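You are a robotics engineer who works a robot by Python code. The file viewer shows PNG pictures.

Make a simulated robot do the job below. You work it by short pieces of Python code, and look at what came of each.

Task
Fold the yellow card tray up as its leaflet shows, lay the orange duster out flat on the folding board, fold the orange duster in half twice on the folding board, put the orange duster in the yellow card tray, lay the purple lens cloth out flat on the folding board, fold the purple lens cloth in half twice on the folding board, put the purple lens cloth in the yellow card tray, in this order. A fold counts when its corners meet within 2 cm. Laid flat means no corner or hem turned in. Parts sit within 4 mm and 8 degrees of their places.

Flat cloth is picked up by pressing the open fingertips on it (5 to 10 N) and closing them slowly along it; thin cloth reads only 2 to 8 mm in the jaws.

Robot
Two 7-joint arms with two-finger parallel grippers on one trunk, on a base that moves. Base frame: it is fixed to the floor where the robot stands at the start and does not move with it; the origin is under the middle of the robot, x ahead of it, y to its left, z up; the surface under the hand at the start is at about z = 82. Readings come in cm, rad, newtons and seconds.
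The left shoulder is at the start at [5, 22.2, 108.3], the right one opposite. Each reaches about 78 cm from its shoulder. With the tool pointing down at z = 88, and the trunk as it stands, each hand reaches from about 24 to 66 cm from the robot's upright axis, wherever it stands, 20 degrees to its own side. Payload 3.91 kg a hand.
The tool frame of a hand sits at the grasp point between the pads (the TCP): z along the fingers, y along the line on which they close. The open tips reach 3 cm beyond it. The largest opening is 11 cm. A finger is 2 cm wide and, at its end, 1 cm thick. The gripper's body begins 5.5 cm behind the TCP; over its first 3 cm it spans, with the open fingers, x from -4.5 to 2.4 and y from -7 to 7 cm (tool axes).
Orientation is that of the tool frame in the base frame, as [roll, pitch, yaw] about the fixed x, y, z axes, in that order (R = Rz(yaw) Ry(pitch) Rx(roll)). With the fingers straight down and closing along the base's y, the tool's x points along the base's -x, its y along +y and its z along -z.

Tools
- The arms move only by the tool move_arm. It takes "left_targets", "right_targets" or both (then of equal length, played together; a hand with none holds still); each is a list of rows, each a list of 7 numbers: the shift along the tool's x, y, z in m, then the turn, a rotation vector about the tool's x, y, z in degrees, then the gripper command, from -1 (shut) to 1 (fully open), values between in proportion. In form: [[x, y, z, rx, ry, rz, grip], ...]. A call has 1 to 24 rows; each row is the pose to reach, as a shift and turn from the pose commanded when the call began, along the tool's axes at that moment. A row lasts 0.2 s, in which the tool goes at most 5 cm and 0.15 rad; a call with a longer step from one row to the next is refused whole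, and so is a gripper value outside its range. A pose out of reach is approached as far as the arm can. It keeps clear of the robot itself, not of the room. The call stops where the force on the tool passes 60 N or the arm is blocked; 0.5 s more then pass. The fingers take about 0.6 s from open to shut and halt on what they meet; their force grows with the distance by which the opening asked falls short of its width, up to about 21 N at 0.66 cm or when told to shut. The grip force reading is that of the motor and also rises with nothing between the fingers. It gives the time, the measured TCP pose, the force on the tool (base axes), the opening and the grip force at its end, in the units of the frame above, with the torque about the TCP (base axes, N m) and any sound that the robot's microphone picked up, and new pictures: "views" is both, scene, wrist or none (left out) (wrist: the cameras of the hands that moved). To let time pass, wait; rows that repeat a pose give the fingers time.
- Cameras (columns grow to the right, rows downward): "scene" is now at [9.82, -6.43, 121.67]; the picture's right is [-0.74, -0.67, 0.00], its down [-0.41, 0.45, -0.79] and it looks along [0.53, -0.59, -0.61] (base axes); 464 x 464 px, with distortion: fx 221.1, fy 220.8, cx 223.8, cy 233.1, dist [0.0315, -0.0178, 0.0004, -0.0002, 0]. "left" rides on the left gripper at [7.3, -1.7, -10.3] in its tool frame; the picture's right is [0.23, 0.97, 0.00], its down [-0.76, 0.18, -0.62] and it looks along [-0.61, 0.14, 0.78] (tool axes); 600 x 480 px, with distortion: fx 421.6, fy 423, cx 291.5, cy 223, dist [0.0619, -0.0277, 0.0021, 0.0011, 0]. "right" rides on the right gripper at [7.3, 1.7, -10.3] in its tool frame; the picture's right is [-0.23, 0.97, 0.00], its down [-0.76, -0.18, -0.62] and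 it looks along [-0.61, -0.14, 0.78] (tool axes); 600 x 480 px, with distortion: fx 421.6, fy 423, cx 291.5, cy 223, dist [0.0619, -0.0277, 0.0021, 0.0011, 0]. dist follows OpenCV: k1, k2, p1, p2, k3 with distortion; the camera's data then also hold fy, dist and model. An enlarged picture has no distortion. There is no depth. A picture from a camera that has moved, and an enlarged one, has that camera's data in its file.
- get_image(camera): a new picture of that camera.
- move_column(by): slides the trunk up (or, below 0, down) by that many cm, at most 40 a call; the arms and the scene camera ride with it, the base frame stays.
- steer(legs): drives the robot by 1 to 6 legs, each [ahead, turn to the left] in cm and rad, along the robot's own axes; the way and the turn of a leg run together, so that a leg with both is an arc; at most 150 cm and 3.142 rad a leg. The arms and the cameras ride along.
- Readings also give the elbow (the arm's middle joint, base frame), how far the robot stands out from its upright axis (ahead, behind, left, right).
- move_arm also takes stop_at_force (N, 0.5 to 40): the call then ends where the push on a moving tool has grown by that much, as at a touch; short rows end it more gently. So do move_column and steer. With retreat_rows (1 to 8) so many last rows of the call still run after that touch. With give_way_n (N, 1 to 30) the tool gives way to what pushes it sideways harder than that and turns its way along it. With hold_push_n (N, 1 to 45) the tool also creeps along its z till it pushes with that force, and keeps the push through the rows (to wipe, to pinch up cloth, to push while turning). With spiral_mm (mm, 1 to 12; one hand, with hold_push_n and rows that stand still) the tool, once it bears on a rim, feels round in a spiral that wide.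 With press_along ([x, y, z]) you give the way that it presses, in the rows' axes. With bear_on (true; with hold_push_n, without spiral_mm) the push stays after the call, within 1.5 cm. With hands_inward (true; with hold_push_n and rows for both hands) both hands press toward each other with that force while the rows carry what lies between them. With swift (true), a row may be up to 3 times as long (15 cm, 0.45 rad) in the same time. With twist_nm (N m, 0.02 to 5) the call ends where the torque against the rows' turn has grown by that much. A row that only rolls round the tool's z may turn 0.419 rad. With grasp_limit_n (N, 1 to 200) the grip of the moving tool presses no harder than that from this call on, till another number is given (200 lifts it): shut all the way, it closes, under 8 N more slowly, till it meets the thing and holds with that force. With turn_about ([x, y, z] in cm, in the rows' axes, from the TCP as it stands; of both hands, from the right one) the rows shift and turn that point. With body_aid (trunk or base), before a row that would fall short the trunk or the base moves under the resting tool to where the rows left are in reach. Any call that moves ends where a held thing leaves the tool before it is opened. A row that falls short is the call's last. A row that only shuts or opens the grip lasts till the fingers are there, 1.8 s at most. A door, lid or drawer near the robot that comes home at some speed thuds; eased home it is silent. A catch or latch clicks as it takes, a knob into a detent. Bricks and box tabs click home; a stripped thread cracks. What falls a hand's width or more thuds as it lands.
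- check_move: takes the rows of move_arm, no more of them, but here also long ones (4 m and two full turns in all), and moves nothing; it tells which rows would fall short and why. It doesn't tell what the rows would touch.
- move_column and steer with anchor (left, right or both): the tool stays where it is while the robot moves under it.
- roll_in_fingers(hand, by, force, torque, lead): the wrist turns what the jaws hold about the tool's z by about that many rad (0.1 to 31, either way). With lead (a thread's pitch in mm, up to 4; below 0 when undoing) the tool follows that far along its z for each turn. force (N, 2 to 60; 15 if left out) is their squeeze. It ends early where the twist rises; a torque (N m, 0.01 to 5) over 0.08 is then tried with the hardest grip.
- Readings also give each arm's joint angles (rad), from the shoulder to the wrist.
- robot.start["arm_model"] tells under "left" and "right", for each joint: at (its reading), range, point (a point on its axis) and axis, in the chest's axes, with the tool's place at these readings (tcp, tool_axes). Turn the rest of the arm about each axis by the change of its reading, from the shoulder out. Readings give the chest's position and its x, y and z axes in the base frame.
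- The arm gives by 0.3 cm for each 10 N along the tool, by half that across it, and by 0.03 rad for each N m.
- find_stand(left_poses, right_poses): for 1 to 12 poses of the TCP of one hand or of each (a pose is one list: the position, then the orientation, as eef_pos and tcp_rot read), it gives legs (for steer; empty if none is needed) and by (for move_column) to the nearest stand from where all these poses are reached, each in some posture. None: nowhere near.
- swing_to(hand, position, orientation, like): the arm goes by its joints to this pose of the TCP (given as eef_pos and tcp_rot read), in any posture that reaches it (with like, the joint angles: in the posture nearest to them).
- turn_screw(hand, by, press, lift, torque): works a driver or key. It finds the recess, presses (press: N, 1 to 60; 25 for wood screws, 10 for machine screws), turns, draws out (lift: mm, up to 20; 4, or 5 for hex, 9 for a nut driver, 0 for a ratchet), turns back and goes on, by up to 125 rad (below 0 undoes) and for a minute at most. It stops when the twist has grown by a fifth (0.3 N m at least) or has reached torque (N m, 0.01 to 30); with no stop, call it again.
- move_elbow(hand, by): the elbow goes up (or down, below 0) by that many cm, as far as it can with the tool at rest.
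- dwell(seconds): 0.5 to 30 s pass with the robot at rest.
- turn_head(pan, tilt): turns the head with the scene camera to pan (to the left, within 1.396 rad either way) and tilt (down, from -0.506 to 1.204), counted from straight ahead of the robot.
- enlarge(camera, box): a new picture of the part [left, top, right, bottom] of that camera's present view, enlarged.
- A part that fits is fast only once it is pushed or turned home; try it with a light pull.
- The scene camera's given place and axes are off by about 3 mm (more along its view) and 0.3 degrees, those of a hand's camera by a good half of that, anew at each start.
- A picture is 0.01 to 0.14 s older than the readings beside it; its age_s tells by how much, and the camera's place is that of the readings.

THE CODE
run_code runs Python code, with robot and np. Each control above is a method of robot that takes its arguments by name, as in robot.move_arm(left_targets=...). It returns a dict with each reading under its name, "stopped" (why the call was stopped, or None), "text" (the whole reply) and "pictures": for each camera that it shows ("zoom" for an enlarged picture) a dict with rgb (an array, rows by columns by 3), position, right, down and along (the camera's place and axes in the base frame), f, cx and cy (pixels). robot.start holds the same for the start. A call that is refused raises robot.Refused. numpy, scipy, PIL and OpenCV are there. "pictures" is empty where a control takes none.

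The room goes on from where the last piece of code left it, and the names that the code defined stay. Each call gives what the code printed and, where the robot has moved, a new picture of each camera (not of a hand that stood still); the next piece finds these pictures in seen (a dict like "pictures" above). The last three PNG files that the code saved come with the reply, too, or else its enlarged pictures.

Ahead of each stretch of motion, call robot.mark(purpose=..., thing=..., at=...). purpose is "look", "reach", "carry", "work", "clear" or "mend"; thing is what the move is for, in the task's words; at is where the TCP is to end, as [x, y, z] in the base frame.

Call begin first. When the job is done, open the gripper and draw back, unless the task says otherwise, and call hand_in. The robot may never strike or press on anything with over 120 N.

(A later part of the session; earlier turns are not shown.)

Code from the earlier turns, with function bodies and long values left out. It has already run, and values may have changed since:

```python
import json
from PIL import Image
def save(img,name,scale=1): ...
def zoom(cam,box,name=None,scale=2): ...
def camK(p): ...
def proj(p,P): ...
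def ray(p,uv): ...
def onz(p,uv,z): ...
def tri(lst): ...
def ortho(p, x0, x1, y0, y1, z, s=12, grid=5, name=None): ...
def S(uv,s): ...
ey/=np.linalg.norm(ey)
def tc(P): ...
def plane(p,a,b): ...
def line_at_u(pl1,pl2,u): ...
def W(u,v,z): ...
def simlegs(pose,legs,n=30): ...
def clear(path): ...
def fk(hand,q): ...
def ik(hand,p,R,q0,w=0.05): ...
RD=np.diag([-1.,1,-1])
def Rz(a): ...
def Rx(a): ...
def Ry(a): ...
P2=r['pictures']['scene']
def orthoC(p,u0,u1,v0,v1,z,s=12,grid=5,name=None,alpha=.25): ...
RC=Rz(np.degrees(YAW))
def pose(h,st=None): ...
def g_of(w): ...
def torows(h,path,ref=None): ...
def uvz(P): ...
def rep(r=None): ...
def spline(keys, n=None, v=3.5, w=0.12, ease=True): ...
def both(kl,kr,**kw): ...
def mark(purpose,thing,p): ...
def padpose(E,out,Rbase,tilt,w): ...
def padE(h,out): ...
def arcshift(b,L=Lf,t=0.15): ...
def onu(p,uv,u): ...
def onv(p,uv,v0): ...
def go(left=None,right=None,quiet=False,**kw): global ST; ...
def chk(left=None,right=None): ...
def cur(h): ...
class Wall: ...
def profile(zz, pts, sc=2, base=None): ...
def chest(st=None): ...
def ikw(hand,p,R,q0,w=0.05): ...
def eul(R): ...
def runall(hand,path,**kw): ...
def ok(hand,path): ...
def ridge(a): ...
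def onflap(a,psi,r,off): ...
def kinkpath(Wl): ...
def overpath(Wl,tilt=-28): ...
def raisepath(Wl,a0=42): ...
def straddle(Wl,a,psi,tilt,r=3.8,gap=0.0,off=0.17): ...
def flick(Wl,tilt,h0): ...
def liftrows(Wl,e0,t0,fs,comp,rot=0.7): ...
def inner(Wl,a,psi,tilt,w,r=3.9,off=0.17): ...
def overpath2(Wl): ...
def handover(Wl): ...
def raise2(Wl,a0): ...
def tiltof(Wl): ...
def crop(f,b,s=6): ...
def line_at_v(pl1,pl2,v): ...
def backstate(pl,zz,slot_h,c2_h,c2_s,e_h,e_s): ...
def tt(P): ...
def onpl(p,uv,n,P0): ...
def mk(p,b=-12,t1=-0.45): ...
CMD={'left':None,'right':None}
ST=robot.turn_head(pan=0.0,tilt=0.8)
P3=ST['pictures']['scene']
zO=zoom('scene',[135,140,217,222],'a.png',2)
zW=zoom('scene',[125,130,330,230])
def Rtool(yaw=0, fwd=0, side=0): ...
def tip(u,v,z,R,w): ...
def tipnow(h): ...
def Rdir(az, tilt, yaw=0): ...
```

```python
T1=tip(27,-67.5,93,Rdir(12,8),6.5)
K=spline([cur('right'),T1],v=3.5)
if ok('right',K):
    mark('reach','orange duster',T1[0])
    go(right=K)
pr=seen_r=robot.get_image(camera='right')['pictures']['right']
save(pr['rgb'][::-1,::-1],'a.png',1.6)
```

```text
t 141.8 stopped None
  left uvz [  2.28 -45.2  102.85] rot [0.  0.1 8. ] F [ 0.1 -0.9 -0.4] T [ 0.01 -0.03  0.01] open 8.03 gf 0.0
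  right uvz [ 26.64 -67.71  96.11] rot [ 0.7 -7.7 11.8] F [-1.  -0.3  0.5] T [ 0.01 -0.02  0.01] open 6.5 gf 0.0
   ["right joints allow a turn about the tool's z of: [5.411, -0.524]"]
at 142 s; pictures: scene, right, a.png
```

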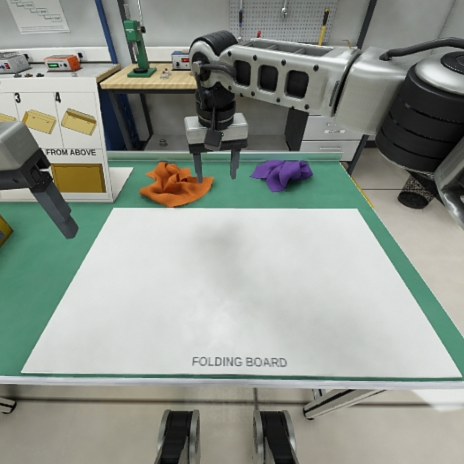

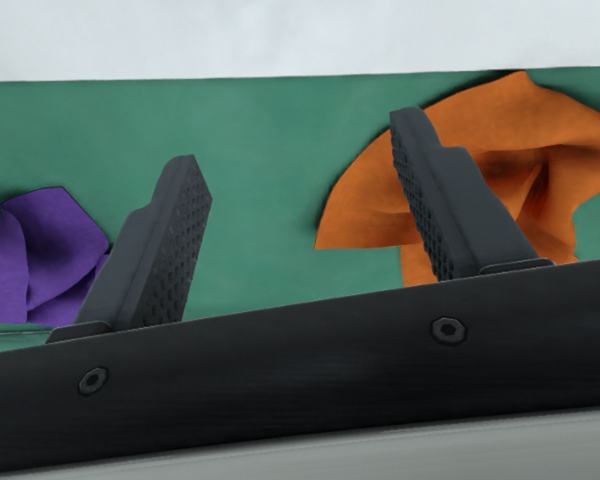

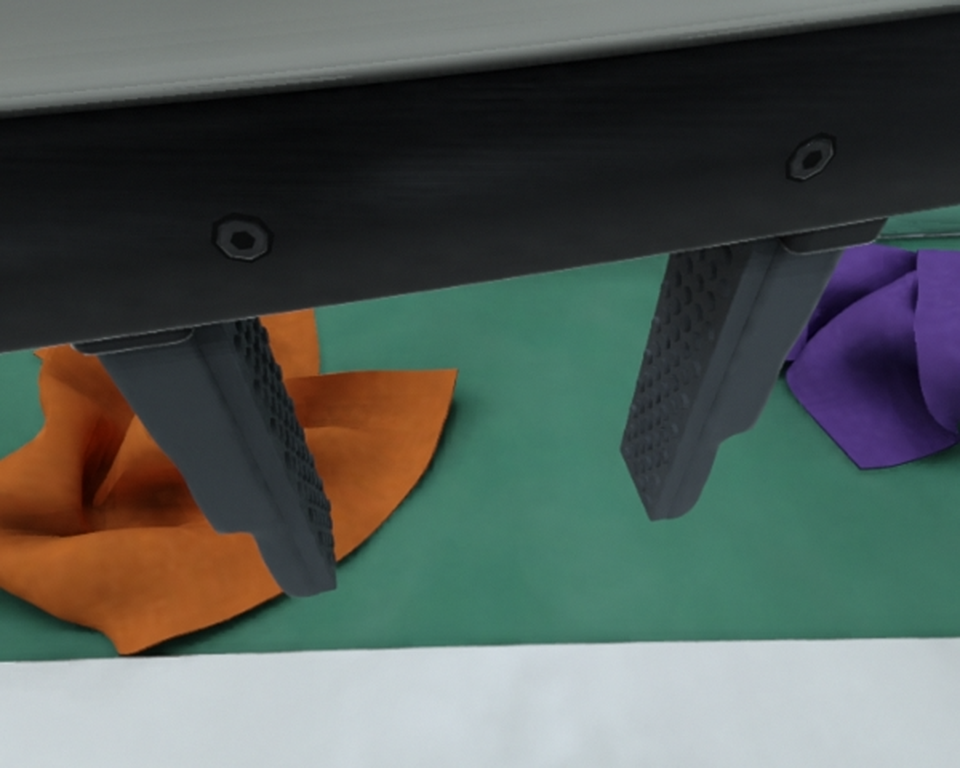

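```python
X,e=tri([(pr,(314,249)),(zO,S((889,411),2))]); print('C',uvz(X),e)
X,e=tri([(pr,(523,71)),(zO,S((387,760),2))]); print('D',uvz(X),e)
def curve3d(p1,pts1,p2,poly2):
    # for each pixel in view 1, the depth at which it falls on the polyline in view 2
    poly=np.array(poly2,float); dense=np.vstack([np.linspace(a,b,40) for a,b in zip(poly[:-1],poly[1:])]); out=[]
    for q in pts1:
        zs=np.arange(81.8,92,0.05); Ps=np.array([onz(p1,q,z)[0] for z in zs]); uv=proj(p2,Ps)
        d=np.linalg.norm(uv[:,None]-dense[None],axis=2).min(1); i=d.argmin(); out.append(np.r_[uvz(Ps[i]),d[i].round(1)])
    return np.array(out)
print(curve3d(pr,[(319,222),(330,195),(352,163),(385,130),(440,100)],zO,S(np.array([(889,411),(878,470),(855,520),(820,575),(760,630),(690,672),(600,705),(480,738),(387,760)]),2)))
print(curve3d(pr,[(340,249),(370,248),(398,246)],zO,S(np.array([(889,411),(800,413),(700,409),(592,410)]),2)))
```

```text
C [ 44.34 -66.2   83.03] [np.float64(0.4310751853775297), np.float64(0.43107518537751477)]
D [ 29.49 -54.83  82.93] [np.float64(0.4117629032237398), np.float64(0.4117629032237285)]
[[ 42.5  -65.32  81.8   13.8 ]
 [ 39.6  -64.56  81.8   13.3 ]
 [ 36.63 -63.15  81.8   11.5 ]
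 [ 33.99 -61.21  81.8    4.5 ]
 [ 31.96 -58.11  81.8    1.1 ]]
[[ 45.18 -63.53  82.45   0.6 ]
 [ 44.82 -61.1   82.75   0.6 ]
 [ 44.45 -58.9   82.95   0.4 ]]
at 142 s; pictures: none, as the robot has not moved
```

```python
X,e=tri([(pr,(314,249)),(zO,S((889,411),2)),(P2,(389.7,117.9))]); print('C',uvz(X),np.round(e,2))
def loadpic(n):
    d=json.load(open('pics/%s.json'%n)); return d
print(loadpic('039_right').keys())
for h,obs in (('right',[((134,168),(1,-5.49,3)),((156,210),(-1,-5.49,3)),((462,96),(1,5.49,3)),((461,148),(-1,5.49,3))]),('left',[((125,87),(1,-5.49,3)),((126,141),(-1,-5.49,3)),((450,158),(1,5.49,3)),((427,201),(-1,5.49,3))])):
    pc=robot.start['pictures'][h]; p,R=pose(h,robot.start)
    for q,L_ in obs: print(h,q,proj(pc,p+R@np.array(L_,float)).round(1))
```

```text
C [ 42.3  -66.35  84.47] [0.5  0.44 0.07]
dict_keys(['position', 'right', 'down', 'along', 'f', 'cx', 'cy', 'fy', 'dist', 'model', 'age_s'])
right (134, 168) [[138.3 157.2]]
right (156, 210) [[161.3 201.1]]
right (462, 96) [[449.6  90.1]]
right (461, 148) [[449.2 144.2]]
left (125, 87) [[131.3  95.4]]
left (126, 141) [[131.6 149.3]]
left (450, 158) [[444. 163.]]
left (427, 201) [[420.8 206.7]]
at 142 s; pictures: none, as the robot has not moved
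```

```python
Rg=Rdir(10,40)
K=spline([cur('right'),tip(37.5,-66.3,88.5,Rdir(10,32),5.5),tip(41.3,-65.7,83.7,Rg,5.2)],v=3)
if ok('right',K):
    mark('reach','orange duster',K[-1][0])
    go(right=K,quiet=True)
    p,R=CMD['right']
    go(right=[(p-[0,0,0.25*(i+1)],R,g_of(5.2)) for i in range(7)],stop_at_force=5); print(tipnow('right'))
z1=zoom('scene',[170,150,250,230],'a.png',2)
```

```text
t 146.2 stopped stopped in row 7 (right hand): the force on the tool changed by as much as was asked; the commanded pose now lies on the row's line, as far along as the tool got
  left uvz [  2.27 -45.2  102.85] rot [0.  0.1 8. ] F [-0.1  0.4  0.3] T [0.02 0.01 0.01] open 8.03 gf 0.0
  right uvz [ 39.56 -66.15  84.99] rot [  3.7 -40.    9.5] F [ 1.1 -0.5  1.5] T [0.02 0.   0.  ] open 5.21 gf 0.1
   ["right joints allow a turn about the tool's z of: [5.411, -0.524]", "stopped in row 7 (right hand): the force on the tool changed by as much as was asked; the commanded pose now lies on the row's line, as far along as the tool got"]
[ 41.46 -65.81  82.7 ]
at 146 s; pictures: scene, right, a.png
```

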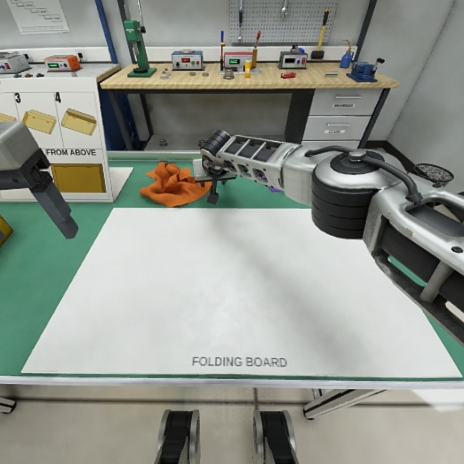

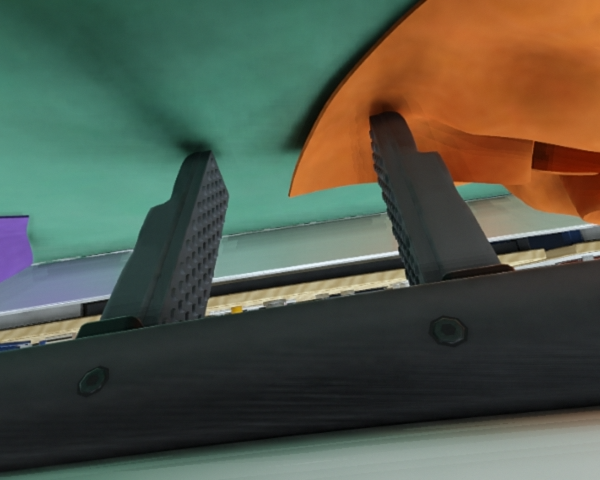

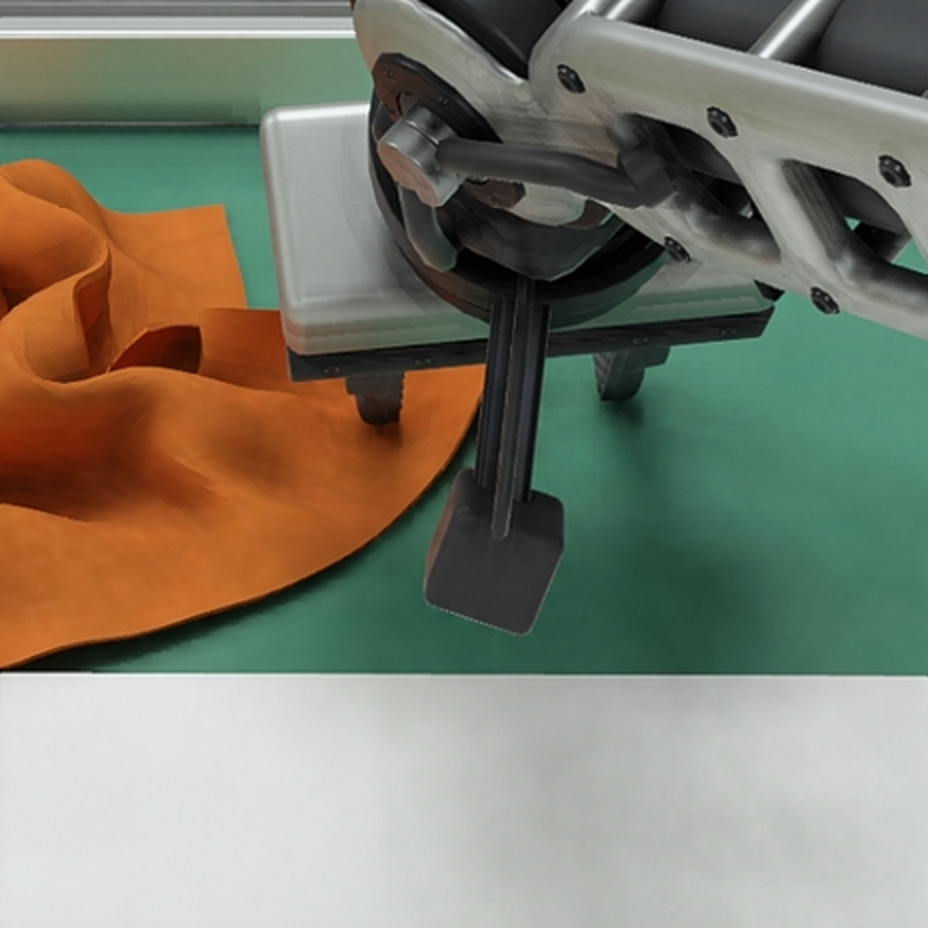

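```python
p,R=pose('right'); yl=R[:,1]*np.sign(R[:,1]@ey)
K=[(p+yl*(5.2-w)/2*0.85-[0,0,0.12],R,g_of(w)) for w in (4.4,3.4,2.5,1.7,1.0,0.4)]
K+=[(K[-1][0],R,-1)]
mark('work','orange duster',K[-1][0])
go(right=K); print(tipnow('right'))
z1=zoom('right',[200,60,420,260],'a.png',1.5)
```

```text
t 148.3 stopped None
  left uvz [  2.25 -45.2  102.86] rot [0.  0.1 8. ] F [ 0.2  0.1 -0.4] T [ 0.01  0.02 -0.02] open 8.03 gf 0.1
  right uvz [ 39.18 -64.21  85.07] rot [  3.3 -40.2   9.6] F [ 0.4 -0.9  3.6] T [ 0.05 -0.1  -0.03] open 0.23 gf 20.5
   ["right joints allow a turn about the tool's z of: [5.411, -0.524]"]
[ 41.1  -63.88  82.78]
at 148 s; pictures: scene, right, a.png
```

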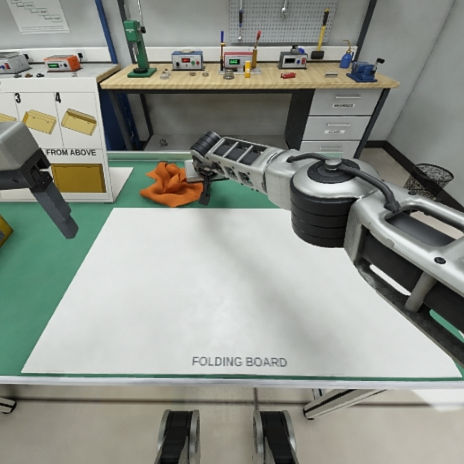

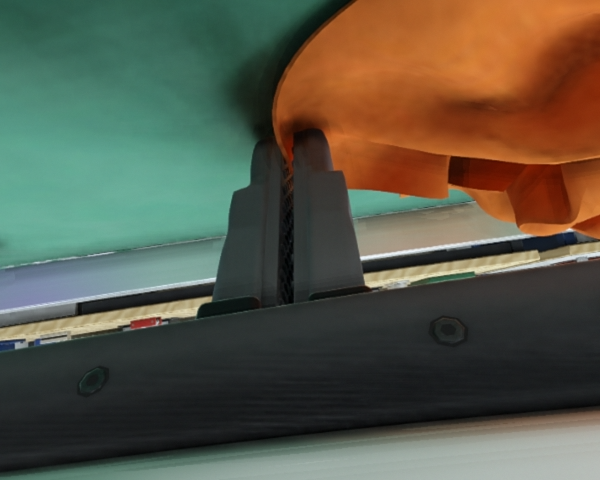

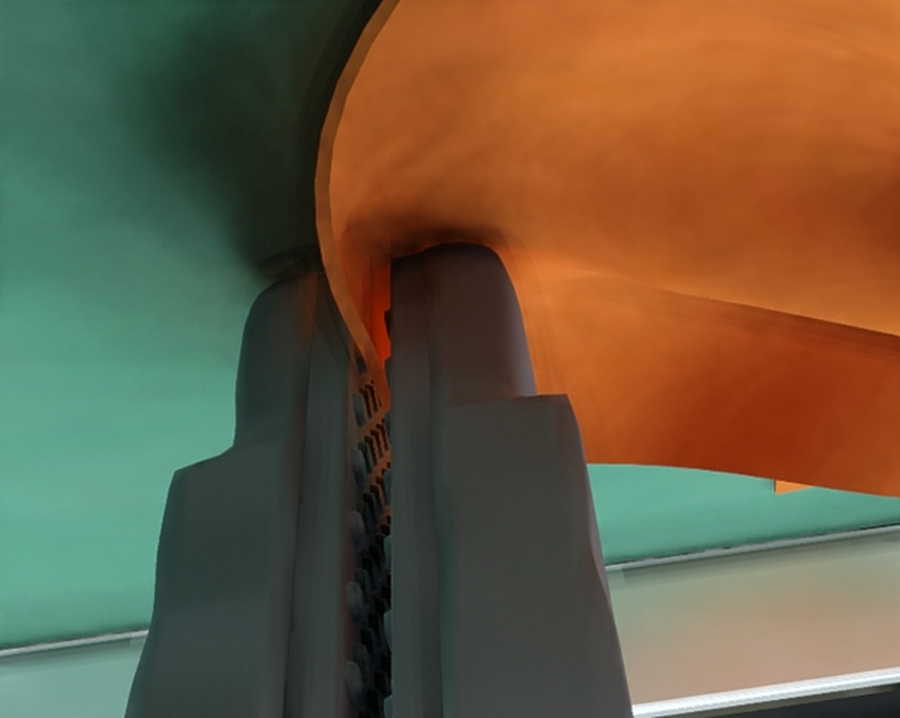

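```python
def tipc(u,v,z,R): return (W(u,v,z)-3*R[:,2],R,-1)
RR90=Rtool(-90,0,25)
K=spline([cur('right'),tipc(38,-66,91,Rtool(-5,33,5)),tipc(27,-73,106,Rtool(-45,16,15)),tipc(14,-79,116,RR90)],v=2.8,w=0.11); print(len(K))
if ok('right',K):
    mark('carry','orange duster',K[-1][0])
    runall('right',K)
z1=zoom('scene',[130,40,380,290],'a.png',2)
```

```text
24
t 153.7 stopped None
  left uvz [  2.28 -45.19 102.85] rot [0.  0.1 8. ] F [-0.8 -0.2 -0.1] T [ 0.    0.   -0.01] open 8.03 gf 0.0
  right uvz [ 13.95 -79.97 118.81] rot [ 19.4  19.6 -88.5] F [0.5 1.  0. ] T [-0.01 -0.02  0.03] open 0.18 gf 20.6
   ["right joints allow a turn about the tool's z of: [4.014, -2.618]"]
at 154 s; pictures: scene, right, a.png
```

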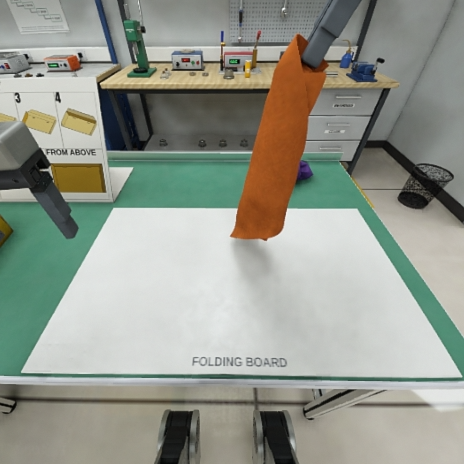

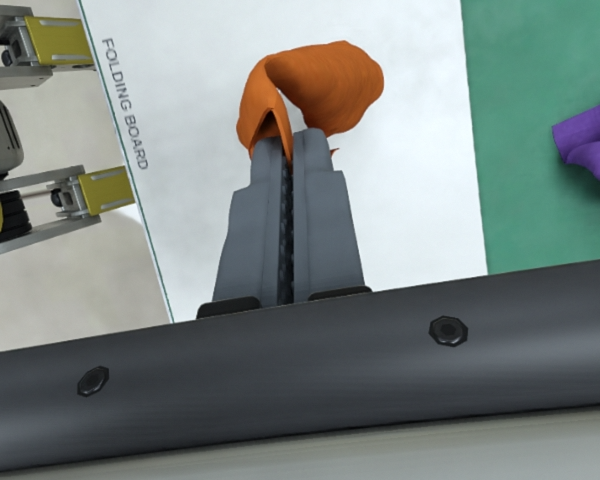

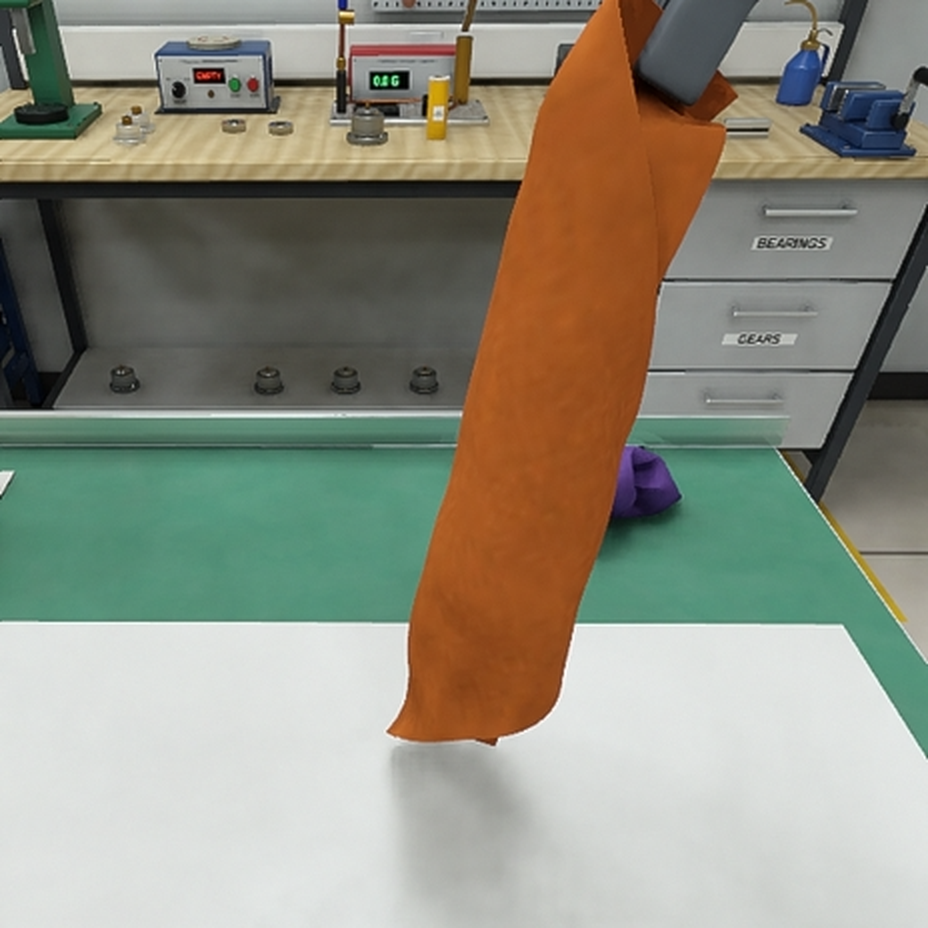

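```python
z1=zoom('scene',[260,10,360,110],'a.png',2)
z2=zoom('scene',[215,180,305,260],'b.png',2)
z3=zoom('right',[210,20,410,190],'c.png',1.5)
```

```text
at 158 s; pictures: a.png, b.png, c.png
```

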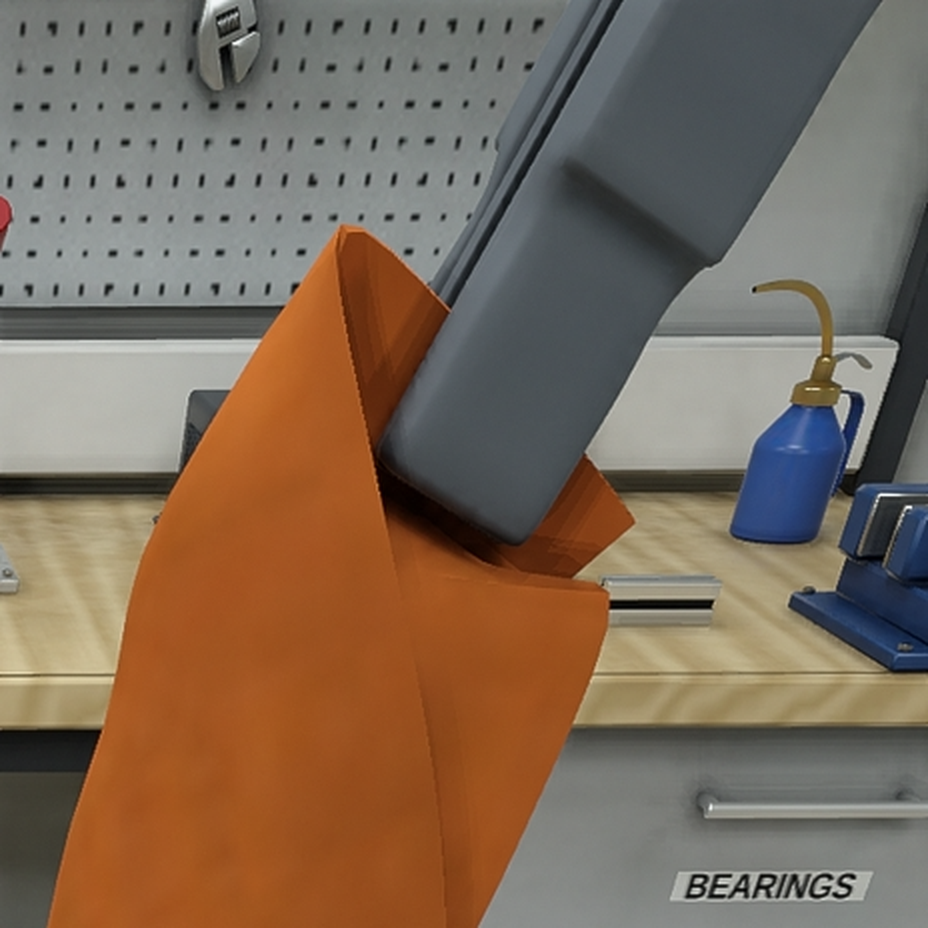

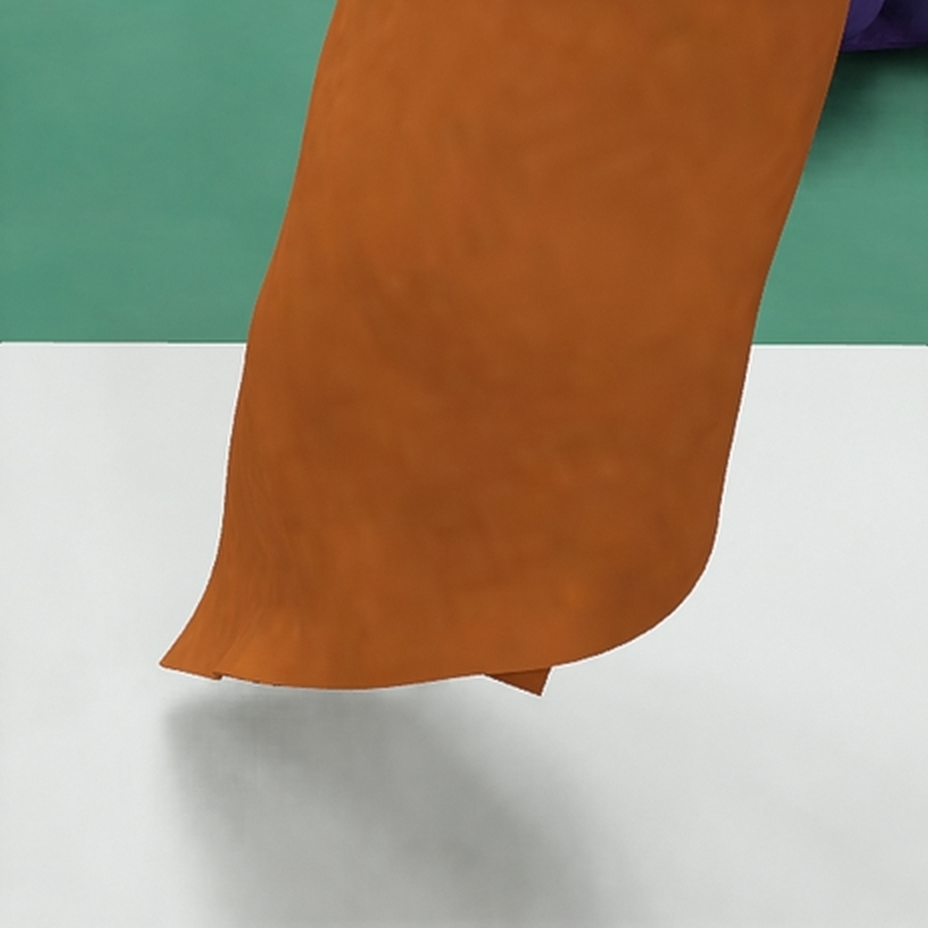

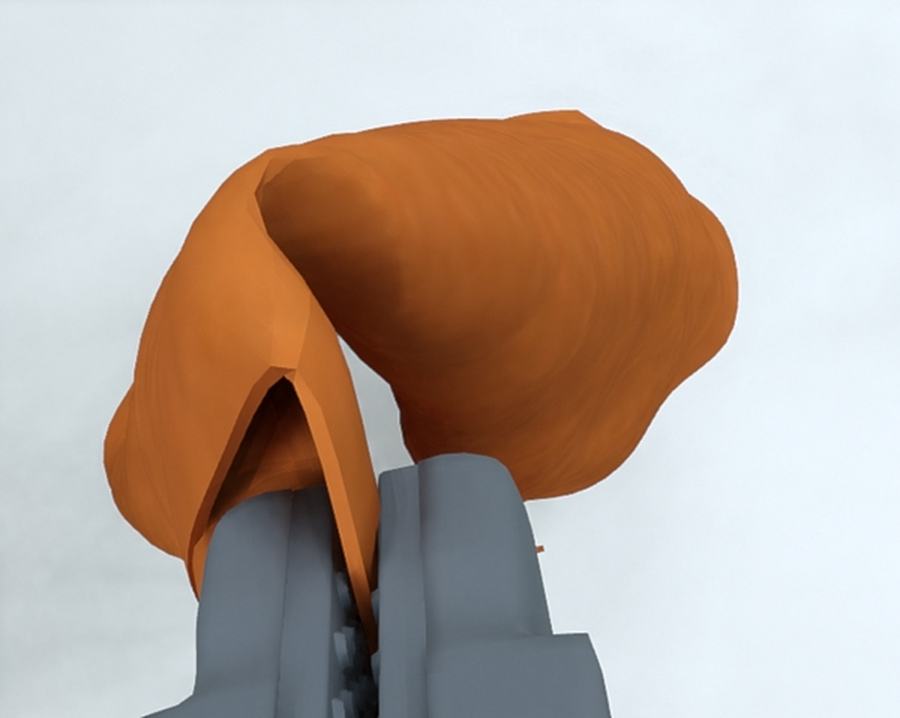

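```python
RL=Rtool(90,0,-45)
T1=tip(13,-58,96,RL,7)
K=spline([cur('left'),T1],v=3,w=0.13); print(len(K))
if ok('left',K):
    mark('reach','orange duster',T1[0])
    go(left=K)
pl=robot.get_image(camera='left')['pictures']['left']; sc=robot.get_image(camera='scene')['pictures']['scene']
save(pl['rgb'][::-1,::-1],'a.png',1.6)
z2=zoom('scene',[190,130,330,270],'b.png',2)
```

```text
16
t 162.4 stopped None
  left uvz [ 13.01 -55.78  98.16] rot [-35.   35.5  84.9] F [ 0.3  0.4 -0.3] T [-0.05 -0.01  0.01] open 6.94 gf 0.0
  right uvz [ 13.99 -79.95 118.77] rot [ 19.4  19.6 -88.5] F [-0.7  0.4 -0.1] T [-0.05 -0.03  0.03] open 0.18 gf 21.0
   ["left joints allow a turn about the tool's z of: [2.094, -4.363]"]
at 162 s; pictures: scene, left, a.png, b.png
```

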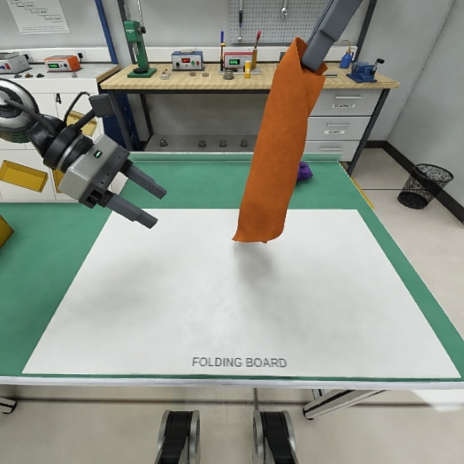

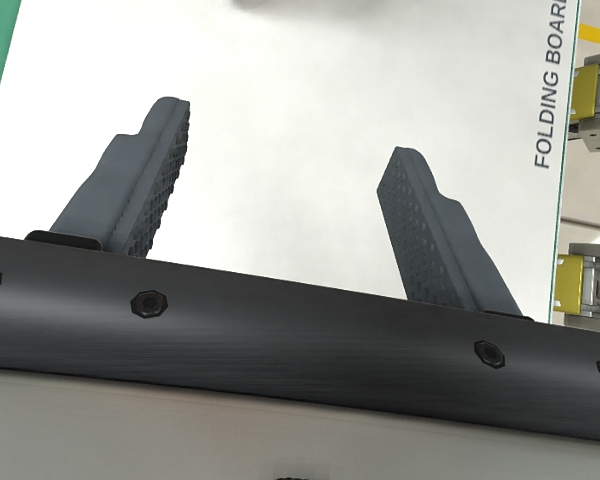

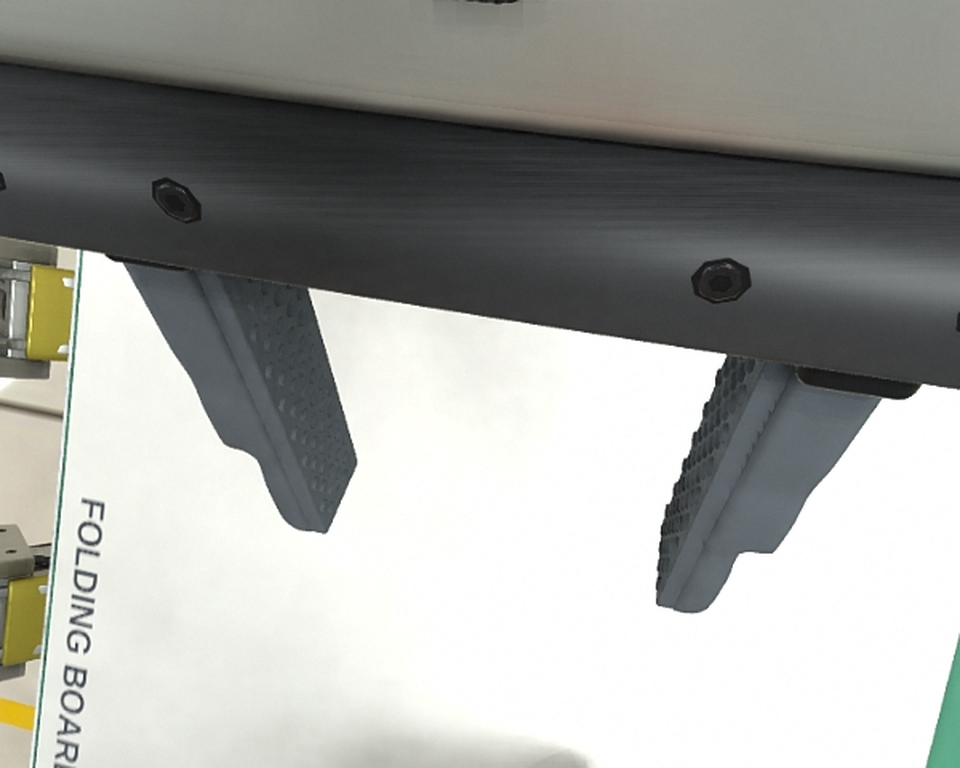

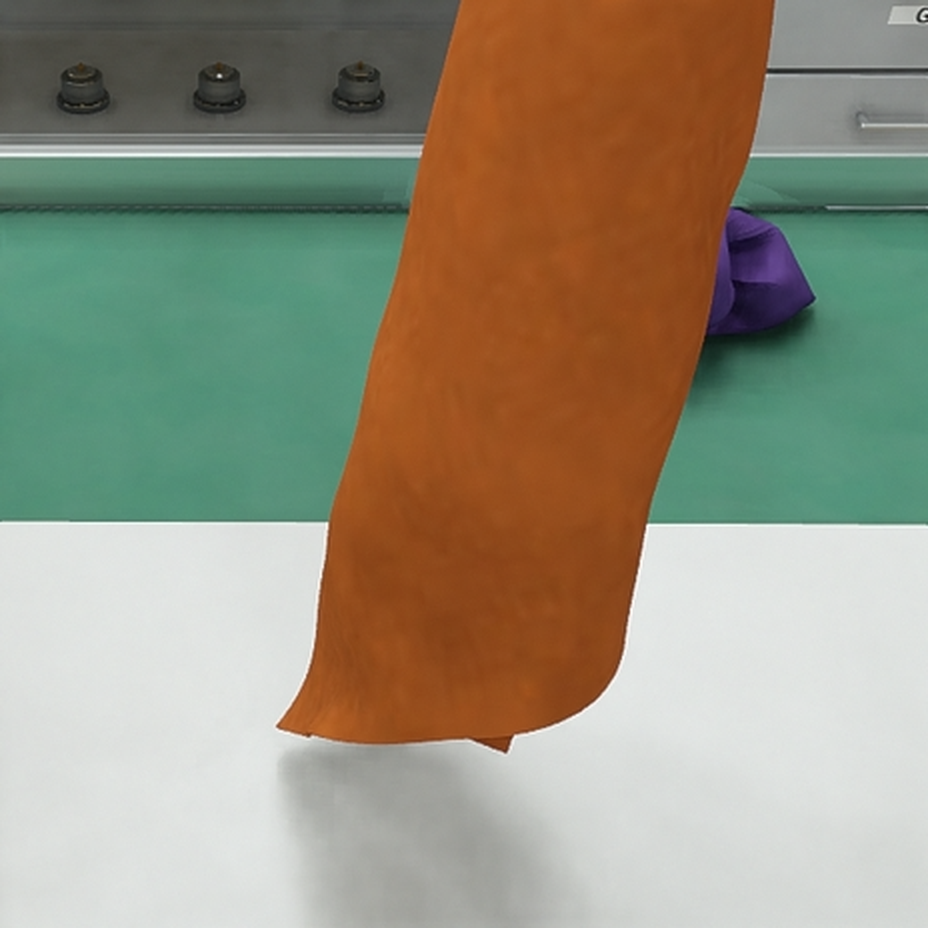

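```python
z3=zoom('right',[210,20,410,190],'c.png',1.5)
X,e=tri([(z3,S((578,111),1.5)),(z2,S((277,727),2))]); print(uvz(X),np.round(e,2))
for z in (82.4,84,86,88,90,92,94): print(z,tc(onz(z2,S((277,727),2),z)[0]),tc(onz(z2,S((507,752),2),z)[0]),'rcam',tc(onz(z3,S((578,111),1.5),z)[0]),tc(onz(z3,S((737,290),1.5),z)[0]),tc(onz(z3,S((540,549),1.5),z)[0]))
```

```text
[ 17.27 -71.43  83.39] [0.25 0.25]
82.4 [ 18.09 -71.72] [ 16.91 -79.76] rcam [ 17.35 -71.04] [ 20.52 -76.13] [ 14.41 -81.56]
84 [ 16.63 -71.64] [ 15.49 -79.35] rcam [ 17.3  -71.27] [ 20.36 -76.19] [ 14.45 -81.44]
86 [ 14.8  -71.55] [ 13.73 -78.84] rcam [ 17.22 -71.54] [ 20.16 -76.26] [ 14.5  -81.28]
88 [ 12.97 -71.45] [ 11.96 -78.33] rcam [ 17.15 -71.82] [ 19.96 -76.32] [ 14.55 -81.13]
90 [ 11.14 -71.36] [ 10.19 -77.83] rcam [ 17.08 -72.09] [ 19.76 -76.39] [ 14.6  -80.97]
92 [  9.31 -71.27] [  8.42 -77.32] rcam [ 17.01 -72.37] [ 19.56 -76.46] [ 14.65 -80.82]
94 [  7.48 -71.17] [  6.65 -76.81] rcam [ 16.94 -72.65] [ 19.36 -76.53] [ 14.7  -80.67]
at 162 s; pictures: c.png
```

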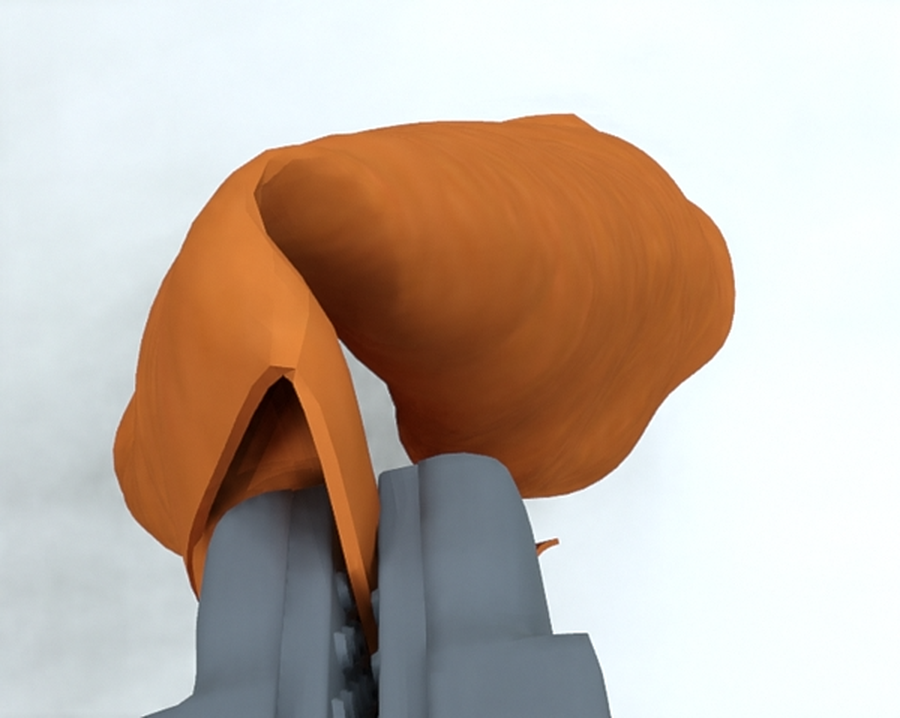

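```python
for T in (tipc(18,-80,117,Rtool(-90,25,-20)),tipc(18,-80,117,Rtool(-90,35,-30)),tipc(18,-84,116,Rtool(-90,10,-20))):
    q,e=ikw('right',T[0],T[1],ST['right_joint angles']); print(q.round(2),round(e,2)); ok('right',spline([cur('right'),T]))
print(ST['right_joint angles'],ST['chest position'])
```

```text
[ 2.29  0.29 -1.63  1.45 -1.46  1.9  -0.59] 0.0
[ 2.33  0.28 -1.68  1.61 -1.6   1.89 -0.58] 0.0
[ 2.3   0.29 -1.76  1.25 -1.29  1.99 -0.74] 0.0
[2.037, 0.593, -1.34, 1.414, -0.97, 1.731, -0.52] [-1.59, -88.39, 109.07]
at 162 s; pictures: scene
```

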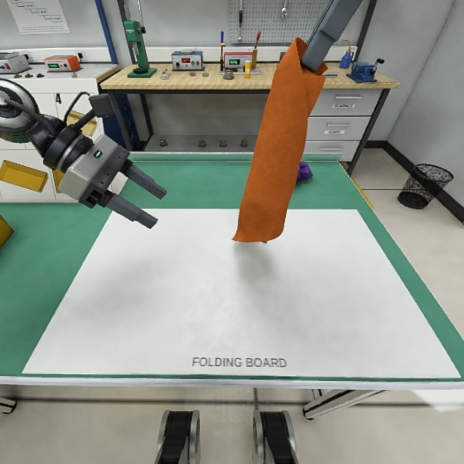

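```python
T=tipc(19,-81,120,Rtool(-90,25,-28))
K=spline([cur('right'),T],w=0.11)
if ok('right',K):
    mark('carry','orange duster',T[0])
    go(right=K)
z2=zoom('scene',[150,10,400,260],'b.png',2)
```

```text
t 165.5 stopped None
  left uvz [ 13.07 -55.77  98.2 ] rot [-35.1  35.3  84.9] F [-0.6  0.3 -0.7] T [0.01 0.   0.03] open 6.94 gf 0.1
  right uvz [ 17.71 -79.53 122.46] rot [ -2.4 -40.4 -80.7] F [-0.9 -0.   0.2] T [ 0.03  0.03 -0.02] open 0.18 gf 20.8
   ["right joints allow a turn about the tool's z of: [4.014, -2.094]"]
at 166 s; pictures: scene, right, b.png
```

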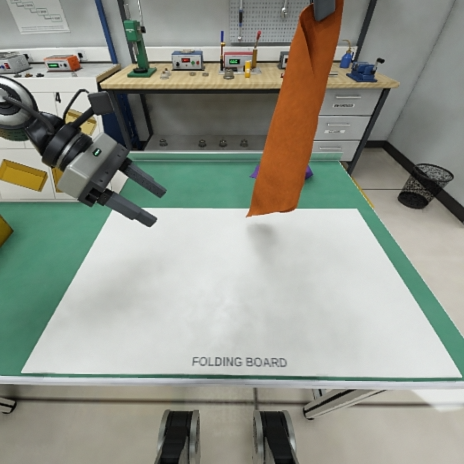

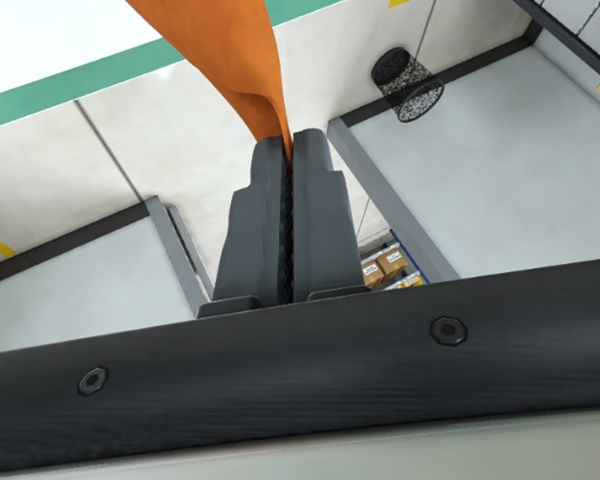

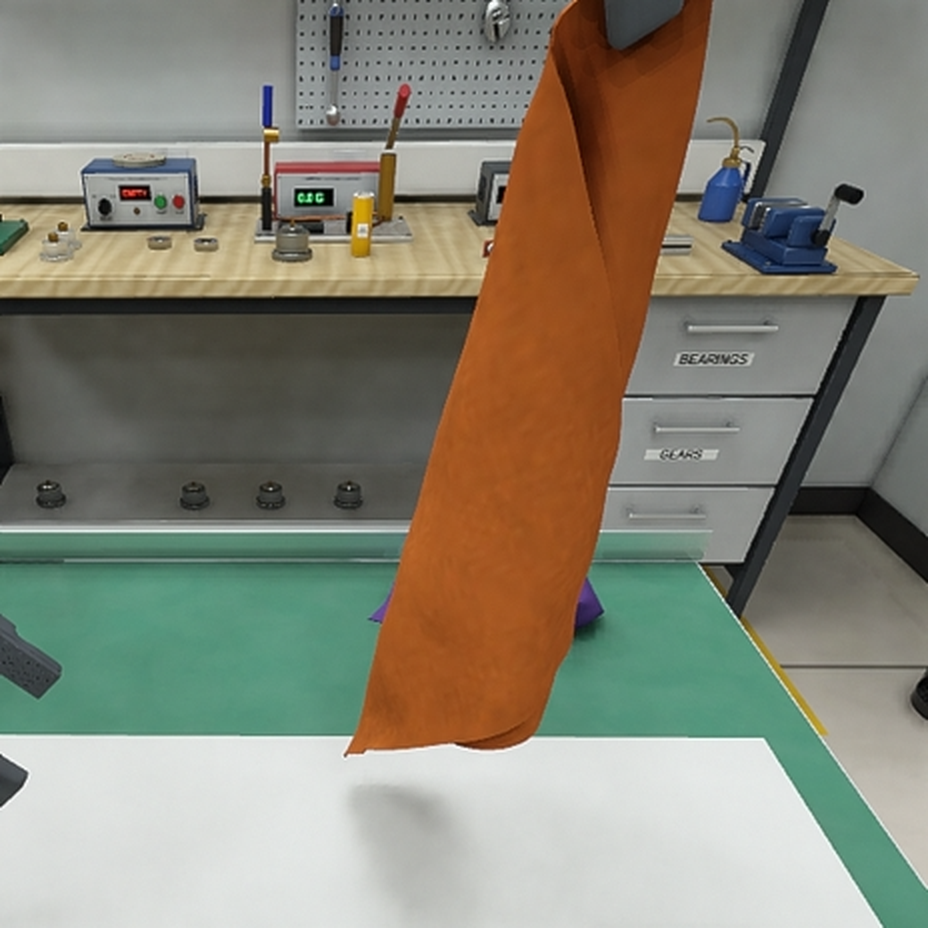

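```python
T=tipc(15,-77,119,Rtool(-195,12,0))
K=spline([cur('right'),T],w=0.12); print(len(K))
if ok('right',K):
    mark('carry','orange duster',T[0])
    go(right=K)
    ST=robot.dwell(seconds=1.0)
z2=zoom('scene',[140,10,390,260],'b.png',2)
```

```text
22
t 172.9 stopped None
  left uvz [ 13.07 -55.76  98.19] rot [-35.1  35.3  84.9] F [-0.1  0.5  0.9] T [-0.04 -0.03  0.02] open 6.94 gf 0.1
  right uvz [ 14.39 -76.74 122.  ] rot [-17.2  -2.2 164.1] F [-0.2  0.7 -0.2] T [-0.01  0.02  0.06] open 0.18 gf 20.5
   ["right joints allow a turn about the tool's z of: [2.094, -4.363]"]
at 174 s; pictures: scene, right, b.png
```

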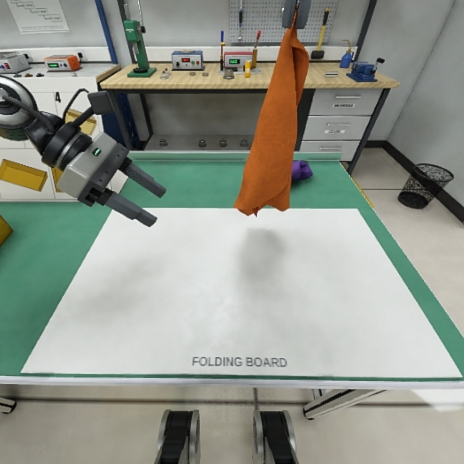

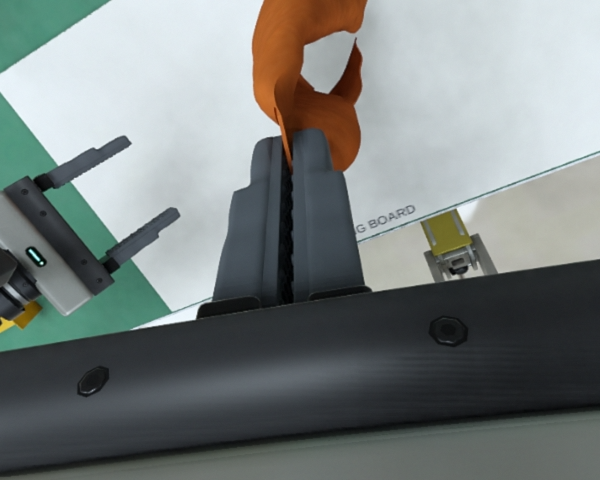

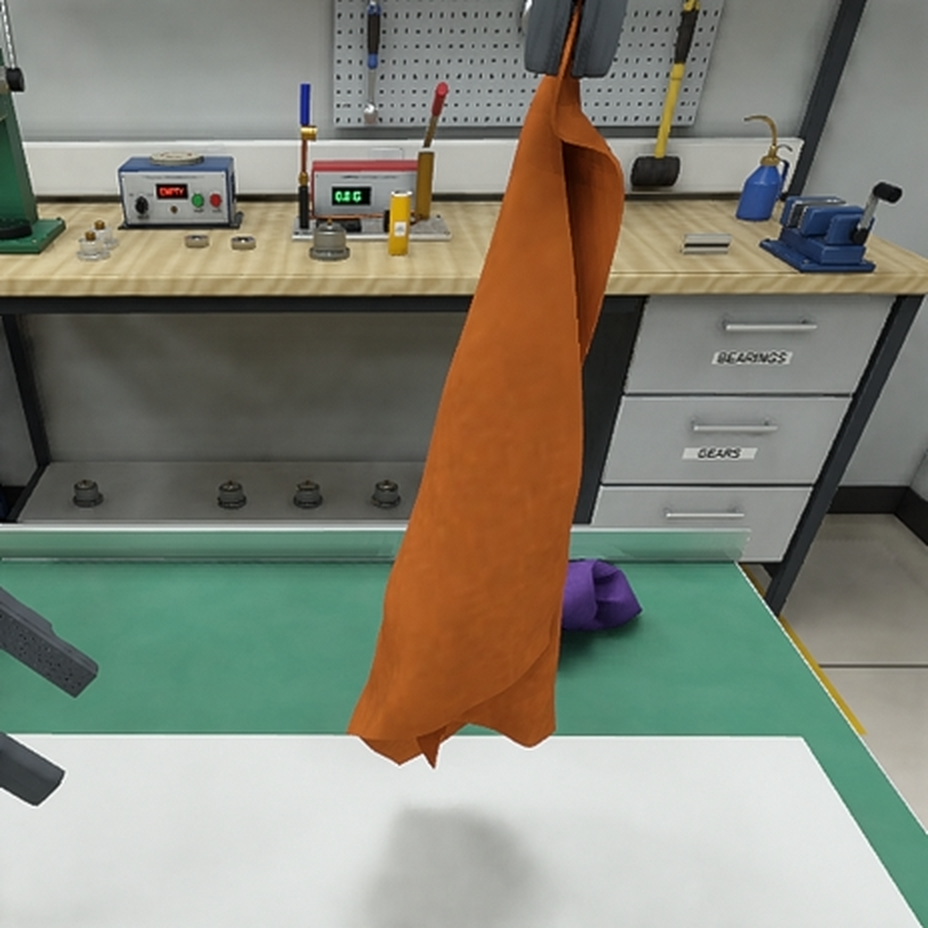

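```python
z2=zoom('scene',[200,110,330,240],'a.png',2)
z3=zoom('right',[200,0,420,180],'b.png',1.5)
z1=zoom('scene',[140,10,390,260],'c.png',2)
```

```text
at 174 s; pictures: a.png, b.png, c.png
```

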